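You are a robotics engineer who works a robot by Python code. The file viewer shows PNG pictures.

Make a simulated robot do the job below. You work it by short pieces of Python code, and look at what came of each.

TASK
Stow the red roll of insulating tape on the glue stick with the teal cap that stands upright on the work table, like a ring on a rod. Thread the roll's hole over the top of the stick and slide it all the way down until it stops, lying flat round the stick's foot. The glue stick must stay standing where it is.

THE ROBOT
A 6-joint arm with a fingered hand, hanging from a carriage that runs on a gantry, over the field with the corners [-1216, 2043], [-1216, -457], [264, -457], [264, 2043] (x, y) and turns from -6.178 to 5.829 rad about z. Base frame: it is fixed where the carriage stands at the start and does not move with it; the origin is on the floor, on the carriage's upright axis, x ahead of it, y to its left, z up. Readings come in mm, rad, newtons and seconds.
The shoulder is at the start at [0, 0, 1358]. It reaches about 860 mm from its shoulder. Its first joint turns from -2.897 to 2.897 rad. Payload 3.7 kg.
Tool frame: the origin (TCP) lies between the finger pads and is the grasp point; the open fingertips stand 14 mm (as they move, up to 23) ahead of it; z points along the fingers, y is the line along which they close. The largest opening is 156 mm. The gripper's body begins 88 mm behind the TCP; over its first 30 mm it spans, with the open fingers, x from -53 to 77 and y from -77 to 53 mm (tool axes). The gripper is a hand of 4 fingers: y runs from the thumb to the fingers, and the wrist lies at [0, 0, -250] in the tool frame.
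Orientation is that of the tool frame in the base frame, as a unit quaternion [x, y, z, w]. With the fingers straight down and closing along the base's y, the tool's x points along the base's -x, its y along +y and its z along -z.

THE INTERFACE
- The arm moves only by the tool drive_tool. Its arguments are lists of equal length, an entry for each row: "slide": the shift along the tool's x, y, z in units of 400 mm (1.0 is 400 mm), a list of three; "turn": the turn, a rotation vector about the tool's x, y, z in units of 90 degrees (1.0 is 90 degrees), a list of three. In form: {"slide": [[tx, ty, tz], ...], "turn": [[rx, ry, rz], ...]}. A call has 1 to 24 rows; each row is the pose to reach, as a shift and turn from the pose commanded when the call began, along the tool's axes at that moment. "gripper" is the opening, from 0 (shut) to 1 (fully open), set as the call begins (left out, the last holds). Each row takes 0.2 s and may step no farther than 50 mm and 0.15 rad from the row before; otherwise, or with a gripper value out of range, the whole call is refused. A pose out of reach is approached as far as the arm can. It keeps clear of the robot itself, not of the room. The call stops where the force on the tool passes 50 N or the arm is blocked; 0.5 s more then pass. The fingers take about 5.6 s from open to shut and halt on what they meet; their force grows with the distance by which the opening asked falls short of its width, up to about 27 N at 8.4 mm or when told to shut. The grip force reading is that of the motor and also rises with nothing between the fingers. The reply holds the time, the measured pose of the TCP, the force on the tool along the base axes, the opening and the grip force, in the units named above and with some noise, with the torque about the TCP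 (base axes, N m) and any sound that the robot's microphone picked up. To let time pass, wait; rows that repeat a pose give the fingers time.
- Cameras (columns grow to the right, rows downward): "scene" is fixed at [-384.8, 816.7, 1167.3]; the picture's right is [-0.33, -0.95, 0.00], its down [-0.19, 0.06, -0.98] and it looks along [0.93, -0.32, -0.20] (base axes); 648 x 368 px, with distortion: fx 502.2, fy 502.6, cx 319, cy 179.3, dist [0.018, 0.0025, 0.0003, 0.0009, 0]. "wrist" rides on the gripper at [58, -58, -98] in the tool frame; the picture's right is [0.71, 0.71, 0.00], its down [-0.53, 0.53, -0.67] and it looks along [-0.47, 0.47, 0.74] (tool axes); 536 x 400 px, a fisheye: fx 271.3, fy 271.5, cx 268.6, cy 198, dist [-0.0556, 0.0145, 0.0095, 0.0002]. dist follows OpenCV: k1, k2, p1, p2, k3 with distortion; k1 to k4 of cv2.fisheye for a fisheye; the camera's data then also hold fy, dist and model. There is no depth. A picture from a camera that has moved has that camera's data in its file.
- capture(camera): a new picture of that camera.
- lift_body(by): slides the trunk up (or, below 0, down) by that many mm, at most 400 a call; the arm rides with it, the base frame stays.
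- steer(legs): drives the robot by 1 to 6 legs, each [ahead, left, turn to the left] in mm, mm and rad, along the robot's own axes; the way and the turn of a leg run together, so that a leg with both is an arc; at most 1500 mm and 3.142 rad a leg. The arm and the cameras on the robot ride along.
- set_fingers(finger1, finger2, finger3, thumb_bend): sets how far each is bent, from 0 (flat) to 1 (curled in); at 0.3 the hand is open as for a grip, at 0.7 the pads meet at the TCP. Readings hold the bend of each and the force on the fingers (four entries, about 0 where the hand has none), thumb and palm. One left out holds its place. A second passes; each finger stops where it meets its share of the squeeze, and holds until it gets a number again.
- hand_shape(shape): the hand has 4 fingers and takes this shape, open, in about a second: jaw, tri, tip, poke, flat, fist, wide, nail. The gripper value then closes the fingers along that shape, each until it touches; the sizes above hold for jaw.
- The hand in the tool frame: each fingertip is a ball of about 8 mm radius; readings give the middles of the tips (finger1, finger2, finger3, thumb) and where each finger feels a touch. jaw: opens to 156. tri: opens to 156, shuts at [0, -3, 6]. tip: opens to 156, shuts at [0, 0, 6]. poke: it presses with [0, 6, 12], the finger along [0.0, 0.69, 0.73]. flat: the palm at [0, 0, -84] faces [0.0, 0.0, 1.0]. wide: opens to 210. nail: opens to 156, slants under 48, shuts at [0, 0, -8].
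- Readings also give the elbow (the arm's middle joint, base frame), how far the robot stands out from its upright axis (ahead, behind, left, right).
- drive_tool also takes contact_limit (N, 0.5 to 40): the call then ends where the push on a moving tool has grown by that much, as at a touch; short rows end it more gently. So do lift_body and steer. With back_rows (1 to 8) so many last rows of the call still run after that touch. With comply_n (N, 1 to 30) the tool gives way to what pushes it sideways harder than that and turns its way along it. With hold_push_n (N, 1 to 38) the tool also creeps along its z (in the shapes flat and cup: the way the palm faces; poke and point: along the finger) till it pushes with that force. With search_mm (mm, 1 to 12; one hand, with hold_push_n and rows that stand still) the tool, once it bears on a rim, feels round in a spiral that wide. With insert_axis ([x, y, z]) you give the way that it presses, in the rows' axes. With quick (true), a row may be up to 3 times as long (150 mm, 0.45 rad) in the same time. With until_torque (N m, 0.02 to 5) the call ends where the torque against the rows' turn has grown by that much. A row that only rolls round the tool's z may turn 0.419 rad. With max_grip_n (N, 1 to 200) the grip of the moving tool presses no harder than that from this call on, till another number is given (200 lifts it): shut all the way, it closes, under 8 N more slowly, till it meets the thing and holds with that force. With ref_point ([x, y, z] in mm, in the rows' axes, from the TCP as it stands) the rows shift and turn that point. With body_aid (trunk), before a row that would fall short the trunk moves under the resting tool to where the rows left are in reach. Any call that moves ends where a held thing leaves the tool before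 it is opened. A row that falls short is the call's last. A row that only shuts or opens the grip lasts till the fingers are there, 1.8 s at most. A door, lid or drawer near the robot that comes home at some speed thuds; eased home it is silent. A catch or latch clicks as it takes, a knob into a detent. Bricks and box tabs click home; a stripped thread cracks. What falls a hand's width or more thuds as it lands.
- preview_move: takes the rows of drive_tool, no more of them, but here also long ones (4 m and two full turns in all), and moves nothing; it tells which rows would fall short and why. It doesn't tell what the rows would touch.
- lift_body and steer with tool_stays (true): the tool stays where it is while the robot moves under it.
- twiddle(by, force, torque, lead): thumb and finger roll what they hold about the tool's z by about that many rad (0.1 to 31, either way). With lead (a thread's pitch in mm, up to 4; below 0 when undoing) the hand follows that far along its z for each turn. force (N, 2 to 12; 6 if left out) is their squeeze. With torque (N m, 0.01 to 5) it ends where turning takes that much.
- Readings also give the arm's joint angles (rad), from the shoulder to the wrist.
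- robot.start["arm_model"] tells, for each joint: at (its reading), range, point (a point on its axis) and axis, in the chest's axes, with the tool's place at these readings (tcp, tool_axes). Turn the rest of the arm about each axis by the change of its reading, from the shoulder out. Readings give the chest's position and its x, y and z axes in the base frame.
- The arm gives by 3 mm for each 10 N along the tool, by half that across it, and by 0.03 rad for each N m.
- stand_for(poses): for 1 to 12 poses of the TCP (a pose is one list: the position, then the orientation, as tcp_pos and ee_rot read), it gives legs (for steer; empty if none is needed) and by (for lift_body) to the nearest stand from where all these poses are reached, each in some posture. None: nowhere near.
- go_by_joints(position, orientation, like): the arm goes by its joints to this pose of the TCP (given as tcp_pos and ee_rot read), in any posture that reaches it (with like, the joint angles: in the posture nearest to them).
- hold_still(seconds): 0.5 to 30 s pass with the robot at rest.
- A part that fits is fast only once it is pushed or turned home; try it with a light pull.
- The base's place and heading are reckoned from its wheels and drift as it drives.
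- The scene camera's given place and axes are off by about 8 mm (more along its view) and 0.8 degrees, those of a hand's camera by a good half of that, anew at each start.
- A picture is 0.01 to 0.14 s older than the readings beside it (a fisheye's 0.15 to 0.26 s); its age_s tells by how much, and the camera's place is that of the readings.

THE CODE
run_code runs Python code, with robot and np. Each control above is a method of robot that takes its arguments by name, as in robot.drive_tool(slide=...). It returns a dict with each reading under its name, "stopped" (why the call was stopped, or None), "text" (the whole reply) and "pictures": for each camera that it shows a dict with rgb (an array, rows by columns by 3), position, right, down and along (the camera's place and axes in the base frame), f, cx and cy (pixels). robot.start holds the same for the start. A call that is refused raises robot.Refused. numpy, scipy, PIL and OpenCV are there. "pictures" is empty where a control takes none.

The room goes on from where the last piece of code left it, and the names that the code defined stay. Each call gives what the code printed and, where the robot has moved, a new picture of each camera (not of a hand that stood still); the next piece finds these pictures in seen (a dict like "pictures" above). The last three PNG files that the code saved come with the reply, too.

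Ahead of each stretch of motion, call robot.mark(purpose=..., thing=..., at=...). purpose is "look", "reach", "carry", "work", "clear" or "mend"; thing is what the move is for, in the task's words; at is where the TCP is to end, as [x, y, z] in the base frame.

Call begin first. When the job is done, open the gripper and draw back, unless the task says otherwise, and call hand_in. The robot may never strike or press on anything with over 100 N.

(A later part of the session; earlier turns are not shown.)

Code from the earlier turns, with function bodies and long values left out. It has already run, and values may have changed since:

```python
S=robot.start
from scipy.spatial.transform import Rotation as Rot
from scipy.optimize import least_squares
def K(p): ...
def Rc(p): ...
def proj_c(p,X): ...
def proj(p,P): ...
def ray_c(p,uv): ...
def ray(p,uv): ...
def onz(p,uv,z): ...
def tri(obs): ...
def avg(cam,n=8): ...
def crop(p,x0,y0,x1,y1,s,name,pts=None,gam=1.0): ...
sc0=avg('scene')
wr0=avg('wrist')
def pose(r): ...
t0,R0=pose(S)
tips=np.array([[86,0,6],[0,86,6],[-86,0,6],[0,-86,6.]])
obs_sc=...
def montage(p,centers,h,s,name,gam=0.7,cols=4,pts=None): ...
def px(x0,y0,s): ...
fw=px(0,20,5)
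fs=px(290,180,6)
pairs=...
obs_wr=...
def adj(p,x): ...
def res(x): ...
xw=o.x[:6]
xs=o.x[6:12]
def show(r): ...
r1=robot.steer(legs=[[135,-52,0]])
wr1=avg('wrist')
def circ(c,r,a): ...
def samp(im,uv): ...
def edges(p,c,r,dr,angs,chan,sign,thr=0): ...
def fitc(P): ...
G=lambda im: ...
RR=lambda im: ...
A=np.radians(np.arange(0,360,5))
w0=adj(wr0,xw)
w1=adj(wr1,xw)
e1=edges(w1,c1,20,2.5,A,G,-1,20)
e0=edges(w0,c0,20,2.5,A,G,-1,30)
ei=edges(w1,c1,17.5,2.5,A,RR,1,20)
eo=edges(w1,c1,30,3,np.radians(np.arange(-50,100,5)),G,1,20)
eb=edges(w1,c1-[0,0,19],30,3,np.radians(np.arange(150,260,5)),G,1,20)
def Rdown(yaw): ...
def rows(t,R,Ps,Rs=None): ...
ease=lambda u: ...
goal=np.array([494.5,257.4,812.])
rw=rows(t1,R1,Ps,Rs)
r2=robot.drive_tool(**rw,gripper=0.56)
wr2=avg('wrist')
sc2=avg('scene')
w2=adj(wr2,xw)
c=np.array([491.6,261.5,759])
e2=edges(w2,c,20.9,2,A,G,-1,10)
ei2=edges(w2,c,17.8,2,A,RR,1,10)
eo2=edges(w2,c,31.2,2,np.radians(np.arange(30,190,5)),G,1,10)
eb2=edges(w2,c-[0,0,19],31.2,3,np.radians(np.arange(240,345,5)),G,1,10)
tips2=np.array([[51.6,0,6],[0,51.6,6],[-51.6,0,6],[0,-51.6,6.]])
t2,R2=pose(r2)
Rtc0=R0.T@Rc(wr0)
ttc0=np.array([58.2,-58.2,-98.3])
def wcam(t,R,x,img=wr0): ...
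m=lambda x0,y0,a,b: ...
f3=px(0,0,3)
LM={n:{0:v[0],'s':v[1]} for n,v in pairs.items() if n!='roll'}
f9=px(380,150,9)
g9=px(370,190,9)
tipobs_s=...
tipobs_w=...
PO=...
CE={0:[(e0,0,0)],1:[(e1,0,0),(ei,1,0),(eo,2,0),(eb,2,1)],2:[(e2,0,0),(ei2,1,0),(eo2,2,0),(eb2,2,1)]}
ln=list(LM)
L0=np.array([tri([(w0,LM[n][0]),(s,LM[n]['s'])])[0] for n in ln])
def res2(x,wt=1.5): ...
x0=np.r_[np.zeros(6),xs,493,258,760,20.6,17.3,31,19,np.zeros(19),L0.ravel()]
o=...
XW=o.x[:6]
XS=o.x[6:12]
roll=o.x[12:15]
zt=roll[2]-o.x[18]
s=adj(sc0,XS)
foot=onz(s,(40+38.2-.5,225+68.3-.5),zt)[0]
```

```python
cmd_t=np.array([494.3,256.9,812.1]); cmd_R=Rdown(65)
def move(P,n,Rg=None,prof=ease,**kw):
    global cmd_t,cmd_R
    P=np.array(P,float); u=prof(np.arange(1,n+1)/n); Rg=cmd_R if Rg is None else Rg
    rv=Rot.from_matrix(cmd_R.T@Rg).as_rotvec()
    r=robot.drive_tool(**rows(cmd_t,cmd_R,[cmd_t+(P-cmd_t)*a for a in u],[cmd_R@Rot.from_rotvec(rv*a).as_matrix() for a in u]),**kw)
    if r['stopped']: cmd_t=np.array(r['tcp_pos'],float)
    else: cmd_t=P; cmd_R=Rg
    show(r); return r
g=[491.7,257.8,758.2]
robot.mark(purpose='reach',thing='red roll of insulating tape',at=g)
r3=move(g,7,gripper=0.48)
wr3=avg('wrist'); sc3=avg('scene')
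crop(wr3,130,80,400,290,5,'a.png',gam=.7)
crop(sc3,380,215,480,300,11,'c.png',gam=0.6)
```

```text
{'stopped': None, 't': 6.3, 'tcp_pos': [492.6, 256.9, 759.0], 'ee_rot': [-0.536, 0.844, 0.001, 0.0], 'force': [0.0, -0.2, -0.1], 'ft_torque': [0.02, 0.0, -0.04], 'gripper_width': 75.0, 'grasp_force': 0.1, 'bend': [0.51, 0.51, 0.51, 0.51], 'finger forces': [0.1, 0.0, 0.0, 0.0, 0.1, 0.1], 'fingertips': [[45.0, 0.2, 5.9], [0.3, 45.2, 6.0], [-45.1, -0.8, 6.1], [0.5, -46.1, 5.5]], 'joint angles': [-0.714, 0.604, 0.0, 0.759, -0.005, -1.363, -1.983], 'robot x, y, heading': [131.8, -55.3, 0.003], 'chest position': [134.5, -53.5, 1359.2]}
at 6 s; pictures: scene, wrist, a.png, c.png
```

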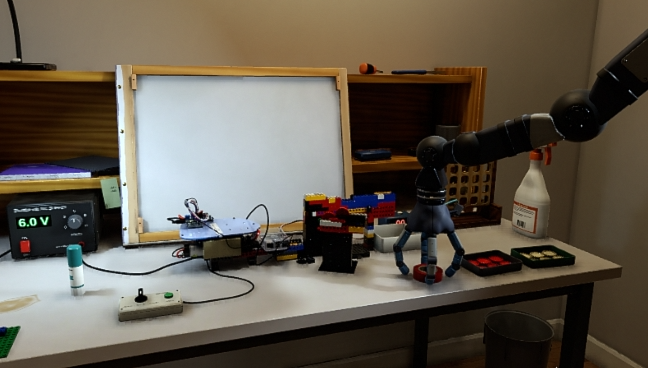

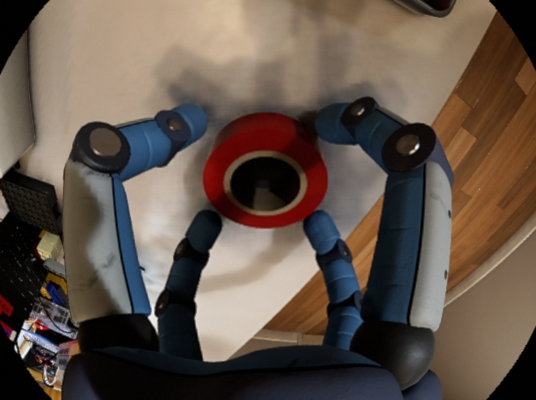

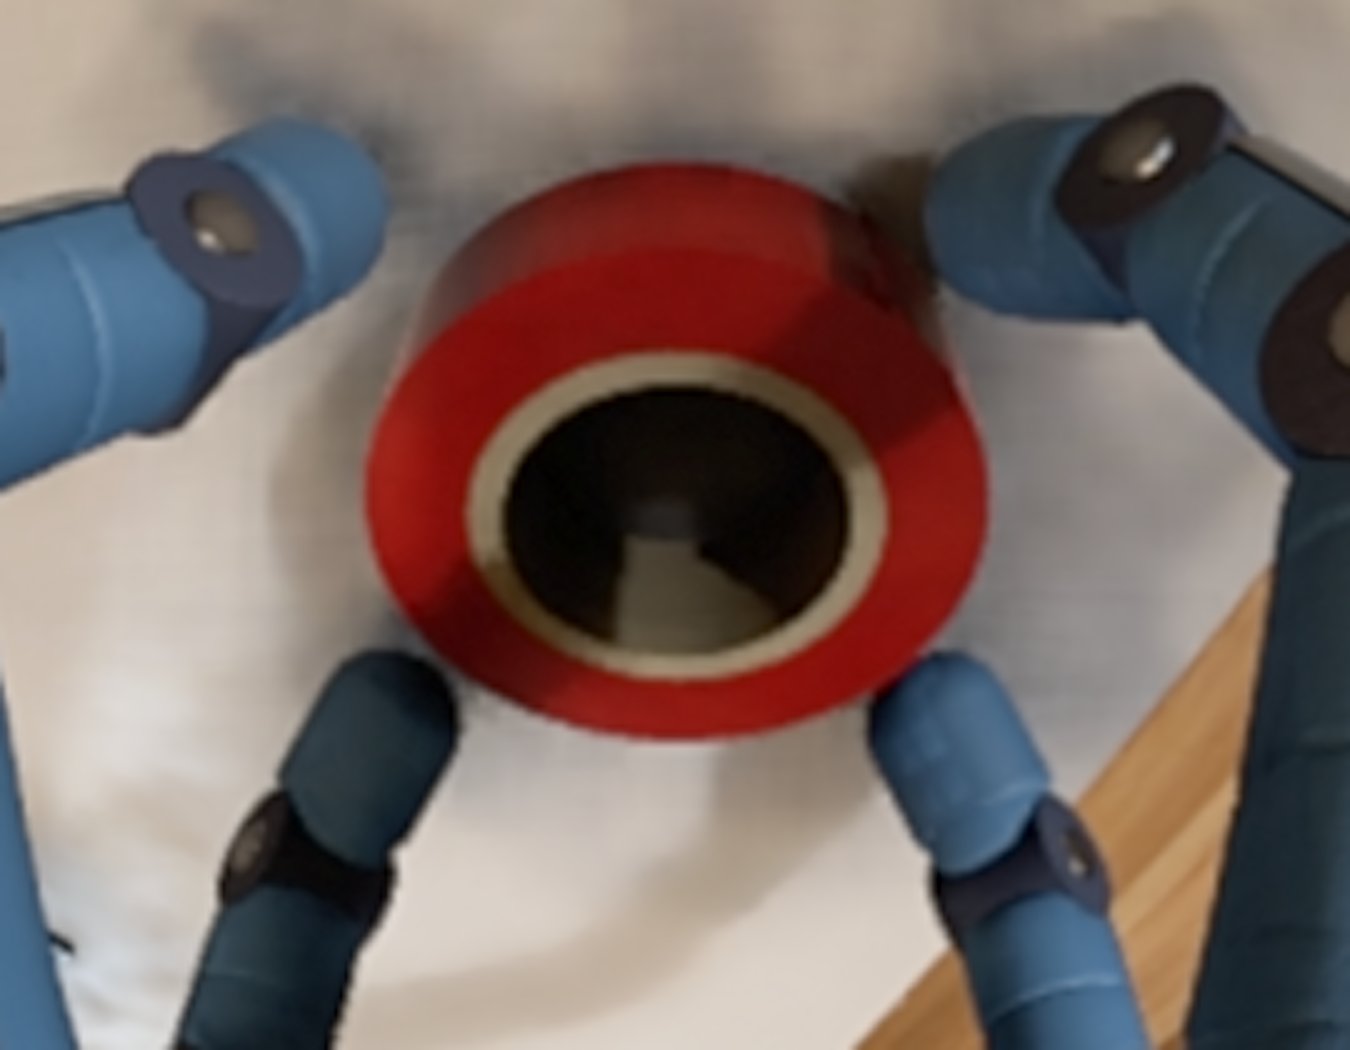

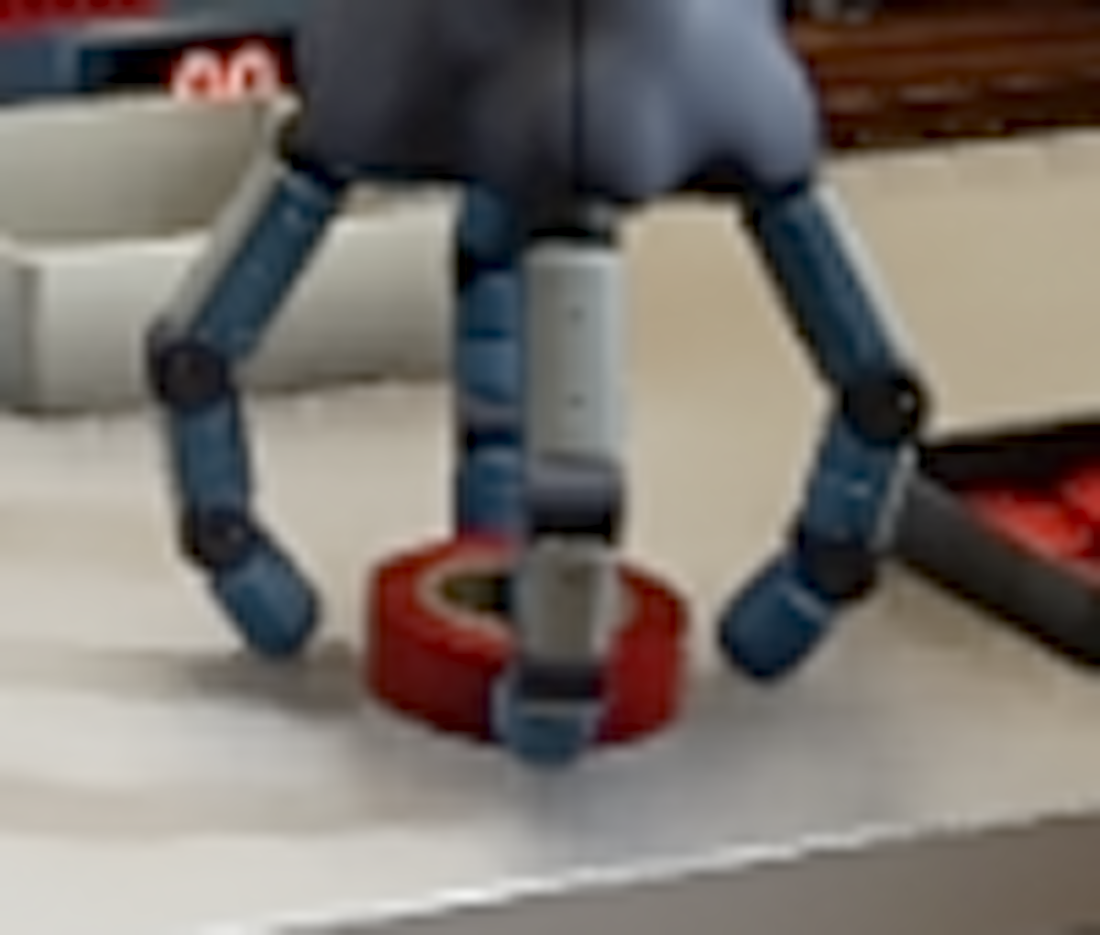

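```python
def rollfit(img,t,R,zg=-1.0,cg=(0,0),name=None):
    # roll pose in a level frame at the TCP, from the core's circles (radii known)
    w=wcam(np.zeros(3),Rdown(0),XW,img); c=np.array([cg[0],cg[1],-zg])
    for dr in (3.0,1.6):
        ea=edges(w,c,20.4,dr,A,G,-1,8); x,_=fitc(onz(w,ea,c[2])); c[:2]=x[:2]
    eb_=edges(w,c,17.07*x[2]/20.375,1.6,A,RR,1,8); ec=edges(w,c,30.63*x[2]/20.375,1.6,np.radians(np.r_[-50:-15:5,20:75:5,110:145:5]),G,1,8)
    def f(x):
        n=np.array([x[3],x[4],1.]); n/=np.linalg.norm(n); out=[]
        for e,rad in((ea,20.375),(eb_,17.07),(ec,30.66)):
            if len(e)==0: continue
            d=ray(w,e); P=w['position']+d*(((x[:3]-w['position'])@n)/(d@n))[:,None]; out.append(np.linalg.norm(P-x[:3],axis=1)-rad)
        return np.concatenate(out)
    o=least_squares(f,np.r_[c,0,0],loss='soft_l1',f_scale=.1,x_scale='jac')
    if name: crop(img,170,80,360,260,6,name,pts=[(ea,(0,0,255)),(eb_,(0,255,0)),(ec,(0,255,255))],gam=.7)
    return o.x,np.median(abs(o.fun)),len(o.fun)
print(rollfit(wr3,*pose(r3)))
robot.mark(purpose='reach',thing='red roll of insulating tape',at=g)
r4=move(g,1,gripper=0.0,max_grip_n=10)
print(r4['text'])
wr4=avg('wrist')
print(rollfit(wr4,*pose(r4),name='a.png'))
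```

```text
(array([-0.736,  1.95 , -1.351,  0.006,  0.006]), np.float64(0.0824224999802361), 169)
{'stopped': None, 't': 7.8, 'tcp_pos': [492.8, 256.8, 759.1], 'ee_rot': [-0.536, 0.844, 0.001, 0.0], 'force': [0.3, 0.2, -0.2], 'ft_torque': [0.0, 0.05, 0.0], 'gripper_width': 56.2, 'grasp_force': 10.0, 'bend': [0.56, 0.56, 0.56, 0.55], 'finger forces': [9.1, 8.9, 8.7, 0.0, 8.8, 0.0], 'fingertips': [[35.8, 1.0, 5.6], [0.5, 35.7, 5.7], [-35.4, -0.5, 6.3], [-0.8, -34.9, 5.2]], 'joint angles': [-0.714, 0.602, 0.0, 0.761, -0.005, -1.363, -1.983], 'robot x, y, heading': [131.8, -55.3, 0.003], 'chest position': [134.5, -53.4, 1359.2]}
t: 7.8
tcp_pos: [492.8, 256.8, 759.1]
ee_rot: [-0.536, 0.844, 0.001, 0.0]
force: [0.3, 0.2, -0.2]
mean force: [-0.01, -0.25, 0.09]
ft_torque: [0.0, 0.05, 0.0]
gripper_width: 56.2
grasp_force: 10.0
shape: jaw
bend: [0.56, 0.56, 0.56, 0.55]
finger forces: [9.1, 8.9, 8.7, 0.0, 8.8, 0.0]
fingertips: [[35.8, 1.0, 5.6], [0.5, 35.7, 5.7], [-35.4, -0.5, 6.3], [-0.8, -34.9, 5.2]]
touch: [[30.6, -1.3, 6.1], [0.1, 30.2, 6.3], [-29.4, -0.1, 5.9], [-0.6, -30.1, 5.7]]
joint angles: [-0.714, 0.602, 0.0, 0.761, -0.005, -1.363, -1.983]
elbow: [301.0, 90.2, 1096.9]
joints allow a turn about the tool's z of: [4.887, -1.047]
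trunk travel left (down, up): [-505.0, 174.0]
robot x, y, heading: [131.8, -55.3, 0.003]
stands out: [430.0, 94.0, 382.0, 94.0]
chest position: [134.5, -53.4, 1359.2]
chest axes: [[1.0, -0.0015, 0.0], [0.0015, 1.0, 0.0], [0.0, 0.0, 1.0]]
(array([0.58 , 1.136, 0.533, 0.002, 0.006]), np.float64(0.08094489491400836), 166)
at 8 s; pictures: scene, wrist, a.png
```

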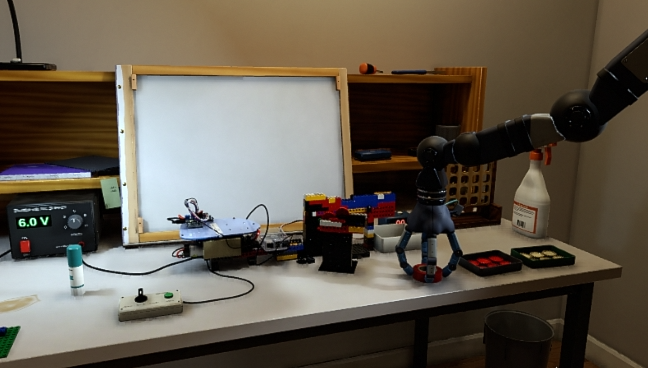

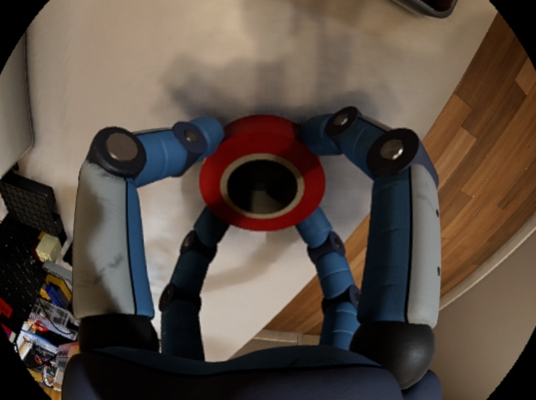

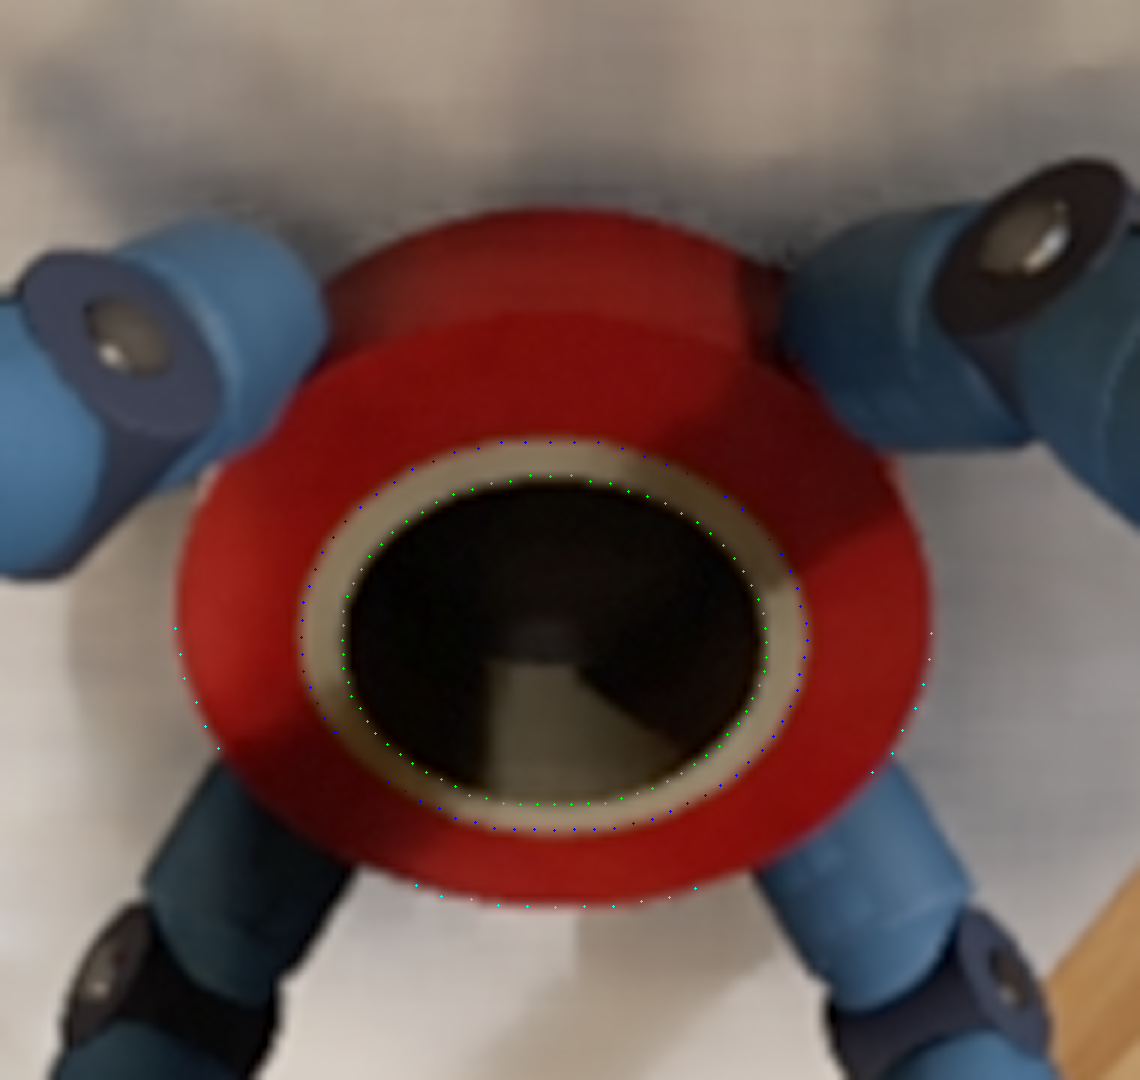

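```python
robot.mark(purpose='carry',thing='red roll of insulating tape',at=[491.7,257.8,895])
r5=move([491.7,257.8,895],8)
wr5=avg('wrist',4); rf=rollfit(wr5,*pose(r5)); print(rf)
if not r5['stopped'] and r5['tcp_pos'][2]>888 and abs(rf[0][2])<4 and r5['gripper_width']>50:
    robot.mark(purpose='carry',thing='red roll of insulating tape',at=[632,946,895])
    r6=robot.steer(legs=[[0,776,-0.21]]); show(r6)
    wr6=avg('wrist'); sc6=avg('scene')
    print(rollfit(wr6,*pose(r6)))
    crop(wr6,0,0,536,400,3,'a.png')
    crop(sc6,20,160,130,310,8,'c.png',gam=0.7)
```

```text
{'stopped': None, 't': 9.8, 'tcp_pos': [492.0, 256.5, 894.8], 'ee_rot': [-0.536, 0.844, 0.0, 0.001], 'force': [-0.4, 0.2, -0.5], 'ft_torque': [0.0, -0.02, -0.01], 'gripper_width': 56.9, 'grasp_force': 9.3, 'bend': [0.56, 0.56, 0.56, 0.55], 'finger forces': [9.0, 8.7, 8.7, 0.0, 8.6, 0.0], 'fingertips': [[35.8, 1.0, 5.6], [0.5, 35.7, 5.7], [-35.4, -0.5, 6.3], [-0.8, -34.9, 5.2]], 'joint angles': [-0.717, 0.562, 0.0, 1.346, 0.003, -1.908, -1.99], 'robot x, y, heading': [131.8, -55.3, 0.003], 'chest position': [134.5, -53.4, 1359.2]}
(array([0.621, 1.16 , 0.838, 0.002, 0.008]), np.float64(0.0992476264122395), 147)
{'stopped': 'stopped in leg 1: the held thing left the tool; the commanded pose is now the measured one', 't': 12.0, 'tcp_pos': [495.2, 287.2, 893.6], 'ee_rot': [-0.531, 0.847, 0.001, -0.001], 'force': [0.7, -0.3, -0.6], 'ft_torque': [-0.01, 0.02, 0.0], 'gripper_width': 5.1, 'grasp_force': 0.1, 'bend': [0.69, 0.68, 0.68, 0.68], 'finger forces': [0.0, 0.0, 0.0, 0.0, 0.0, 0.1], 'fingertips': [[10.2, 0.1, 7.3], [0.4, 9.7, 6.4], [-11.9, 0.4, 7.4], [0.5, -12.1, 5.2]], 'joint angles': [-0.717, 0.564, 0.0, 1.344, 0.003, -1.908, -1.99], 'robot x, y, heading': [135.1, -17.1, -0.011], 'chest position': [135.3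, -20.5, 1357.4]}
(array([-0.269, -1.82 , -0.087,  0.006,  0.066]), np.float64(0.5069900356843853), 25)
at 12 s; pictures: scene, wrist, a.png, c.png
```

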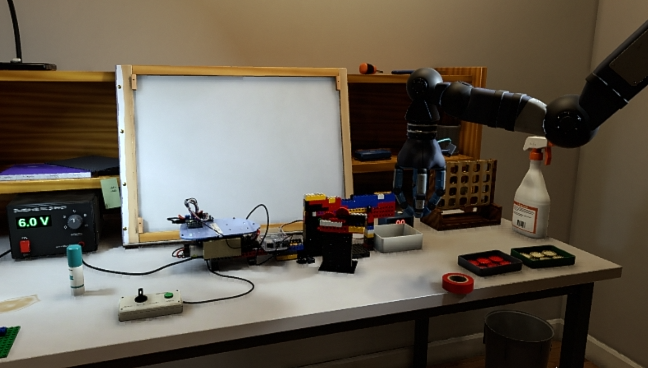

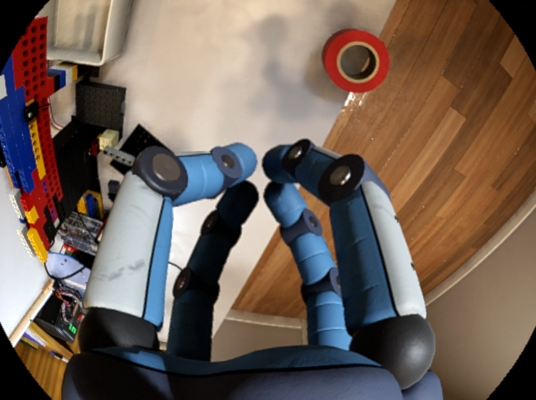

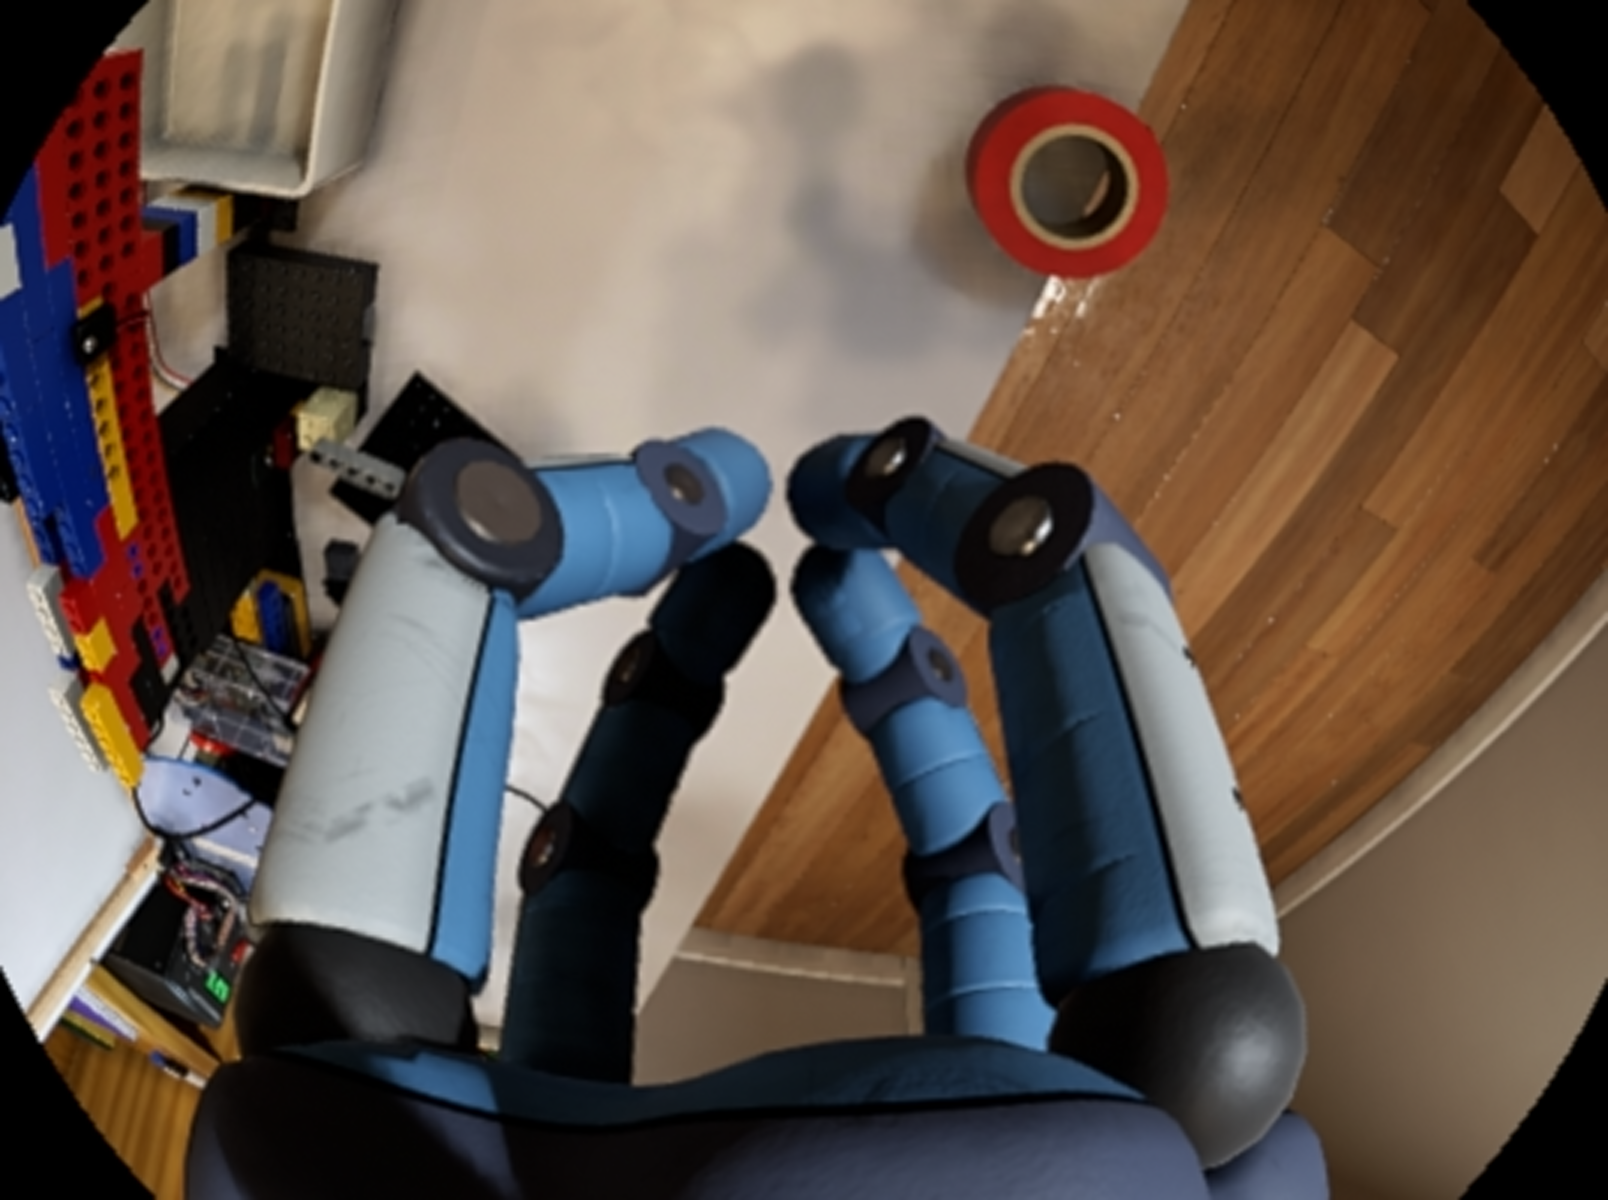

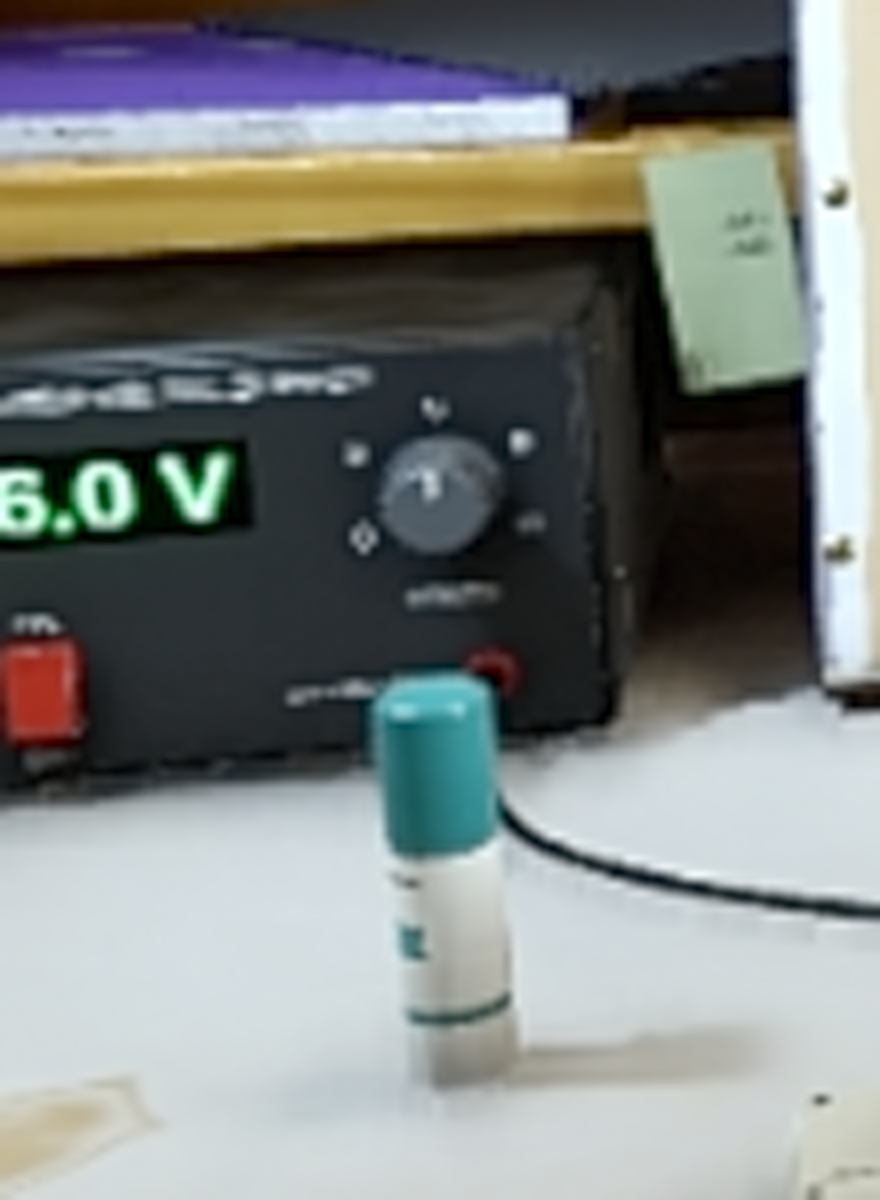

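```python
print(r5['text']); print(); print(r6['text'])
t6,R6=pose(r6); w6=wcam(t6,R6,XW,wr6); print(R6.T@(wr6['position']-t6))
c=onz(w6,(358,62.5),759.2)[0]
e6=edges(w6,c,20.4,2.5,A,G,-1,10); x6=fitc(onz(w6,e6,759.2)); print(c,x6)
print('edge',onz(w6,[f3(1187,3),f3(1140,105),f3(1020,345),f3(975,432),f3(760,810)],740.3))
print('scene',onz(s,(458.5,277.5),759.2))
crop(wr5,100,60,440,290,4,'a.png',gam=.7)
crop(wr6,300,10,420,120,9,'b.png',gam=.7,pts=[(e6,(0,0,255))])
crop(sc6,410,240,540,315,9,'c.png',gam=0.6)
```

```text
t: 9.8
tcp_pos: [492.0, 256.5, 894.8]
ee_rot: [-0.536, 0.844, 0.0, 0.001]
force: [-0.4, 0.2, -0.5]
ft_torque: [0.0, -0.02, -0.01]
gripper_width: 56.9
grasp_force: 9.3
shape: jaw
bend: [0.56, 0.56, 0.56, 0.55]
finger forces: [9.0, 8.7, 8.7, 0.0, 8.6, 0.0]
fingertips: [[35.8, 1.0, 5.6], [0.5, 35.7, 5.7], [-35.4, -0.5, 6.3], [-0.8, -34.9, 5.2]]
touch: [[30.0, -1.1, 6.2], [0.0, 29.8, 6.6], [-30.2, -0.4, 6.4], [0.0, -29.7, 5.4]]
joint angles: [-0.717, 0.562, 0.0, 1.346, 0.003, -1.908, -1.99]
elbow: [293.5, 86.1, 1089.7]
joints allow a turn about the tool's z of: [4.887, -1.047]
trunk travel left (down, up): [-505.0, 174.0]
robot x, y, heading: [131.8, -55.3, 0.003]
stands out: [429.0, 94.0, 382.0, 94.0]
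chest position: [134.5, -53.4, 1359.2]
chest axes: [[1.0, -0.0015, 0.0], [0.0015, 1.0, 0.0], [0.0, 0.0, 1.0]]

t: 12.0
tcp_pos: [495.2, 287.2, 893.6]
ee_rot: [-0.531, 0.847, 0.001, -0.001]
force: [0.7, -0.3, -0.6]
ft_torque: [-0.01, 0.02, 0.0]
gripper_width: 5.1
grasp_force: 0.1
shape: jaw
bend: [0.69, 0.68, 0.68, 0.68]
finger forces: [0.0, 0.0, 0.0, 0.0, 0.0, 0.1]
fingertips: [[10.2, 0.1, 7.3], [0.4, 9.7, 6.4], [-11.9, 0.4, 7.4], [0.5, -12.1, 5.2]]
joint angles: [-0.717, 0.564, 0.0, 1.344, 0.003, -1.908, -1.99]
elbow: [297.7, 116.7, 1091.3]
trunk travel left (down, up): [-505.0, 174.0]
robot x, y, heading: [135.1, -17.1, -0.011]
stands out: [413.0, 94.0, 365.0, 94.0]
chest position: [135.3, -20.5, 1357.4]
chest axes: [[0.9999, -0.0121, 0.0], [0.0121, 0.9999, 0.0], [0.0, 0.0, 1.0]]
heard: thud
stopped in leg 1: the held thing left the tool; the commanded pose is now the measured one
[ 59.582 -58.313 -99.824]
[428.185 226.706 759.2  ] (array([428.273, 226.279,  20.414]), np.float64(0.053598881463321035))
edge [[414.903 150.11  740.3  ]
 [413.948 191.014 740.3  ]
 [413.057 287.805 740.3  ]
 [412.611 325.883 740.3  ]
 [414.22  583.458 740.3  ]]
scene [[430.819 222.169 759.2  ]]
at 12 s; pictures: a.png, b.png, c.png
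```

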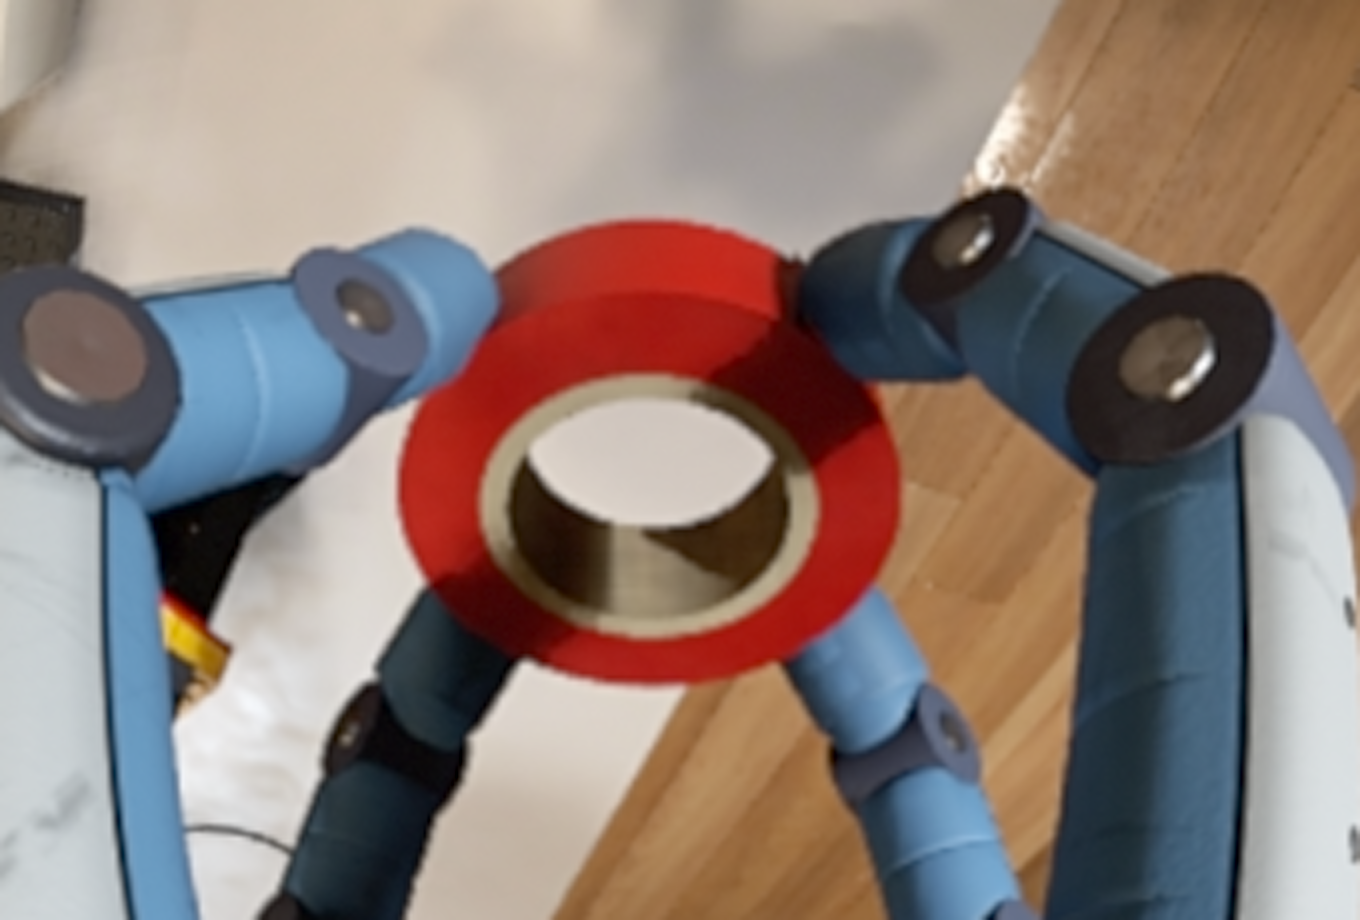

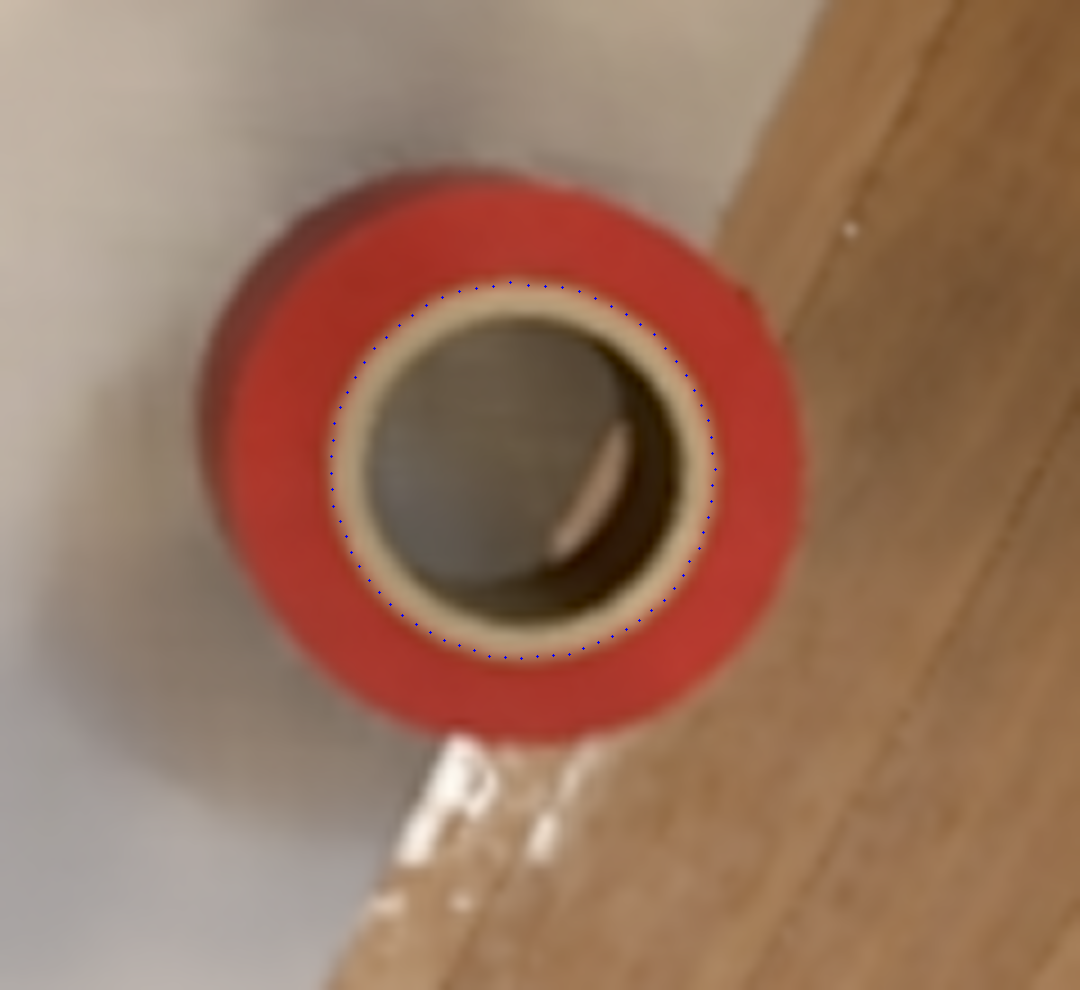

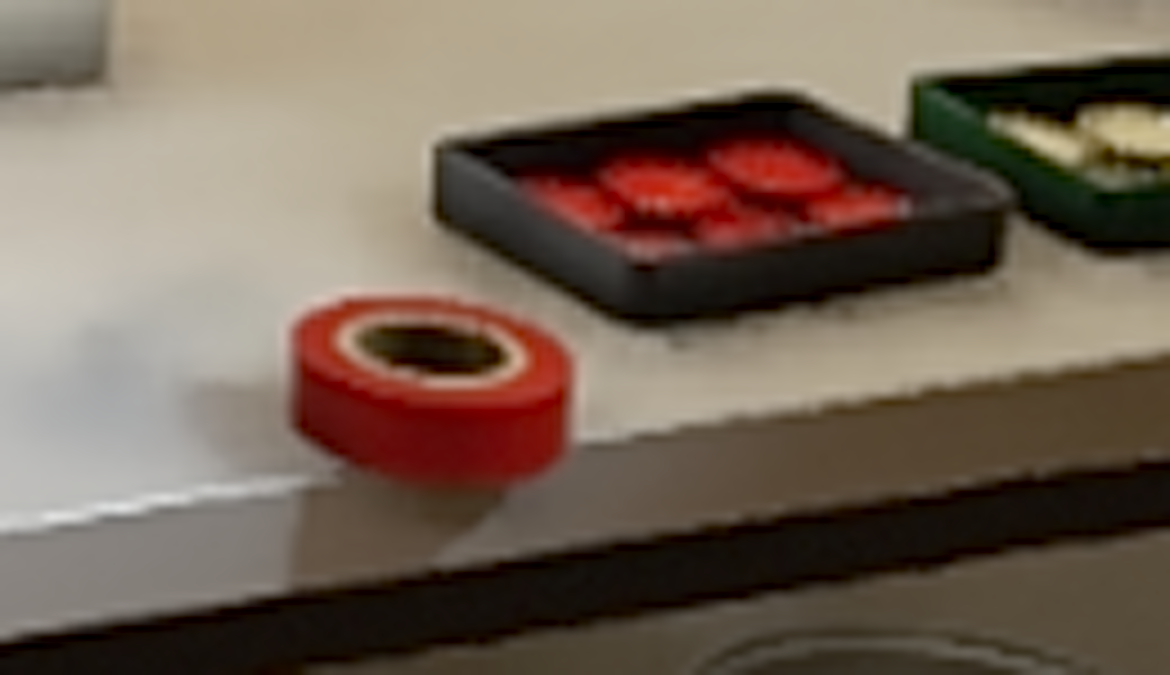

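```python
cmd_t,cmd_R=pose(r6)
goal=np.array([428.6,225.6,795.]); n=16; u=ease(np.arange(1,n+1)/n)
mid=np.array([goal[0],goal[1],850.])
Ps=[(1-a)**2*cmd_t+2*a*(1-a)*mid+a*a*goal for a in u]
Rg=Rdown(64.2); rv=Rot.from_matrix(cmd_R.T@Rg).as_rotvec()
rw=rows(cmd_t,cmd_R,Ps,[cmd_R@Rot.from_rotvec(rv*a).as_matrix() for a in u])
pv=robot.preview_move(**rw)['text']; print(pv)
if pv.startswith('every row'):
    robot.mark(purpose='mend',thing='red roll of insulating tape',at=goal.tolist())
    r7=robot.drive_tool(**rw,gripper=0.52); show(r7); cmd_t,cmd_R=goal,Rg
    wr7=avg('wrist'); sc7=avg('scene')
    t7,R7=pose(r7); w7=wcam(t7,R7,XW,wr7); print(R7.T@(wr7['position']-t7))
    e7=edges(w7,np.array([428.3,226.3,758.5]),20.4,3.5,A,G,-1,10); print(fitc(onz(w7,e7,758.5)))
    print(rollfit(wr7,t7,R7,zg=37,name='a.png'))
```

```text
every row is in reach
fingertips at the last pose, as now bent (base frame): [[425.0, 216.0, 789.0], [420.0, 229.0, 789.0], [434.0, 235.0, 789.0], [440.0, 220.0, 790.0]]
{'stopped': None, 't': 15.6, 'tcp_pos': [428.4, 223.6, 793.9], 'ee_rot': [-0.531, 0.847, 0.001, -0.001], 'force': [-0.4, -1.1, -0.4], 'ft_torque': [-0.01, -0.02, 0.03], 'gripper_width': 80.3, 'grasp_force': 0.1, 'bend': [0.49, 0.49, 0.5, 0.49], 'finger forces': [0.0, 0.0, 0.0, 0.1, 0.0, 0.0], 'fingertips': [[49.9, -0.2, 6.8], [0.0, 48.9, 5.9], [-48.0, -0.2, 6.8], [0.6, -48.0, 6.4]], 'joint angles': [-0.707, 0.237, 0.0, 1.496, 0.007, -1.735, -2.004], 'robot x, y, heading': [135.1, -17.1, -0.011], 'chest position': [135.3, -20.6, 1357.4]}
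[ 58.049 -57.349 -99.422]
(array([428.101, 225.093,  20.288]), np.float64(0.08405202369698728))
(array([  1.463,   1.054, -35.965,  -0.   ,   0.003]), np.float64(0.07634100112716524), 167)
at 16 s; pictures: scene, wrist, a.png
```

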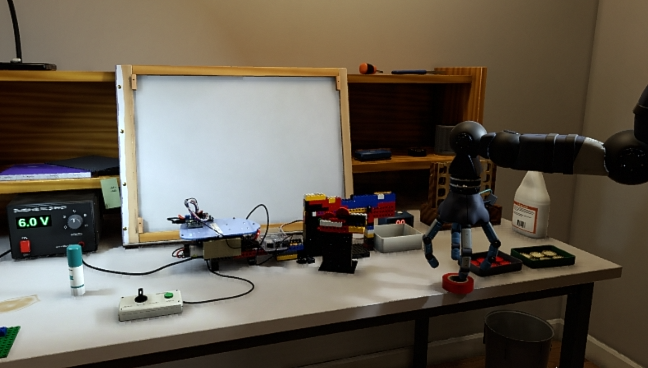

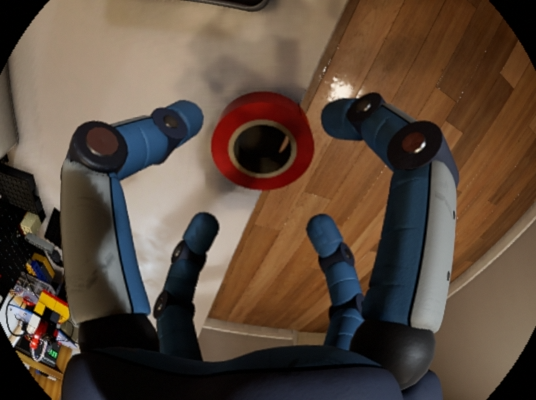

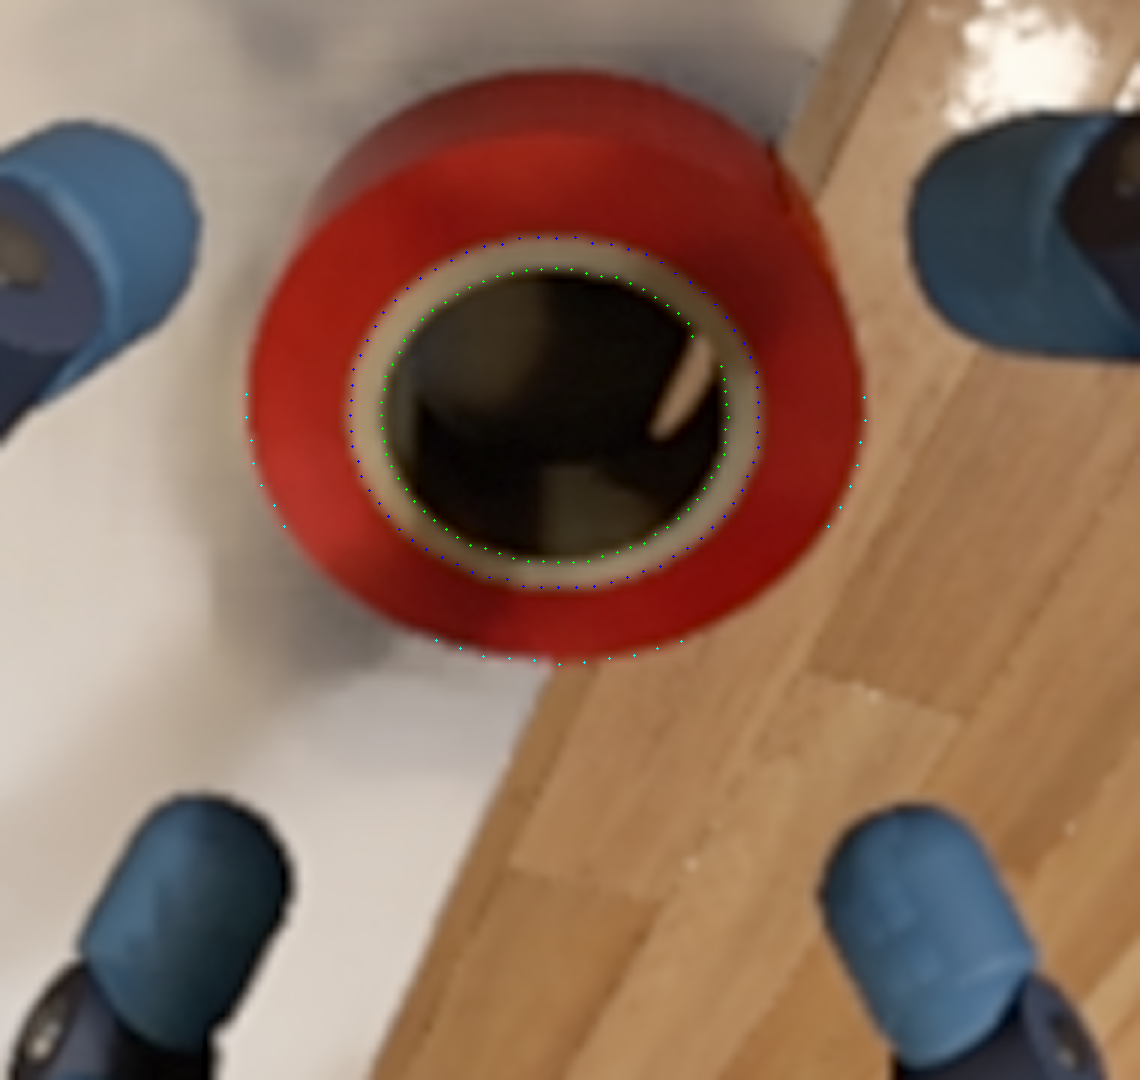

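```python
g=cmd_t+[0.5,0.8,-36.6]
robot.mark(purpose='mend',thing='red roll of insulating tape',at=g.tolist())
r8=move(g,6,gripper=0.46)
wr8=avg('wrist',3); rf=rollfit(wr8,*pose(r8)); print(rf)
if not r8['stopped'] and abs(rf[0][2]-.5)<2 and np.hypot(rf[0][0]-.6,rf[0][1]-1.1)<3:
    r9=move(g,1,gripper=0.333,max_grip_n=15); print(r9['text'])
    wr9=avg('wrist'); print(rollfit(wr9,*pose(r9),zg=-2,name='a.png'))
```

```text
{'stopped': None, 't': 17.0, 'tcp_pos': [428.5, 224.7, 758.6], 'ee_rot': [-0.531, 0.847, 0.001, -0.001], 'force': [-0.8, -0.5, 1.2], 'ft_torque': [0.0, 0.03, 0.02], 'gripper_width': 71.4, 'grasp_force': 0.1, 'bend': [0.52, 0.52, 0.52, 0.52], 'finger forces': [0.0, 0.1, 0.0, 0.0, 0.1, 0.0], 'fingertips': [[44.3, 0.2, 6.3], [-0.5, 44.1, 5.8], [-43.9, 0.0, 6.3], [0.5, -44.3, 5.8]], 'joint angles': [-0.714, 0.244, 0.0, 1.351, 0.031, -1.595, -2.021], 'robot x, y, heading': [135.1, -17.2, -0.011], 'chest position': [135.2, -20.5, 1357.4]}
(array([ 0.234,  0.804, -0.92 ,  0.005,  0.008]), np.float64(0.07971526460138634), 167)
{'stopped': None, 't': 18.3, 'tcp_pos': [428.6, 224.6, 758.7], 'ee_rot': [-0.531, 0.847, 0.0, -0.001], 'force': [0.2, 0.3, 0.2], 'ft_torque': [0.01, 0.04, 0.01], 'gripper_width': 58.7, 'grasp_force': 15.3, 'bend': [0.56, 0.56, 0.56, 0.55], 'finger forces': [12.5, 11.9, 11.9, 0.0, 11.6, 0.0], 'fingertips': [[36.1, -0.1, 5.7], [-0.6, 36.5, 5.7], [-36.4, 0.1, 5.8], [0.2, -35.5, 5.0]], 'joint angles': [-0.714, 0.244, 0.0, 1.351, 0.031, -1.595, -2.021], 'robot x, y, heading': [135.1, -17.1, -0.011], 'chest position': [135.3, -20.6, 1357.4]}
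t: 18.3
tcp_pos: [428.6, 224.6, 758.7]
ee_rot: [-0.531, 0.847, 0.0, -0.001]
force: [0.2, 0.3, 0.2]
mean force: [0.06, 0.32, -0.01]
ft_torque: [0.01, 0.04, 0.01]
gripper_width: 58.7
grasp_force: 15.3
shape: jaw
bend: [0.56, 0.56, 0.56, 0.55]
finger forces: [12.5, 11.9, 11.9, 0.0, 11.6, 0.0]
fingertips: [[36.1, -0.1, 5.7], [-0.6, 36.5, 5.7], [-36.4, 0.1, 5.8], [0.2, -35.5, 5.0]]
touch: [[30.6, -0.4, 5.6], [0.4, 31.1, 6.1], [-30.5, 0.9, 6.8], [-1.4, -31.5, 5.4]]
joint angles: [-0.714, 0.244, 0.0, 1.351, 0.031, -1.595, -2.021]
elbow: [222.1, 55.8, 1038.9]
joints allow a turn about the tool's z of: [5.236, -1.222]
trunk travel left (down, up): [-505.0, 174.0]
robot x, y, heading: [135.1, -17.1, -0.011]
stands out: [364.0, 94.0, 320.0, 94.0]
chest position: [135.3, -20.6, 1357.4]
chest axes: [[0.9999, -0.0121, 0.0], [0.0121, 0.9999, 0.0], [0.0, 0.0, 1.0]]
(array([0.5  , 1.159, 1.626, 0.003, 0.005]), np.float64(0.07821675844410869), 166)
at 18 s; pictures: scene, wrist, a.png
```

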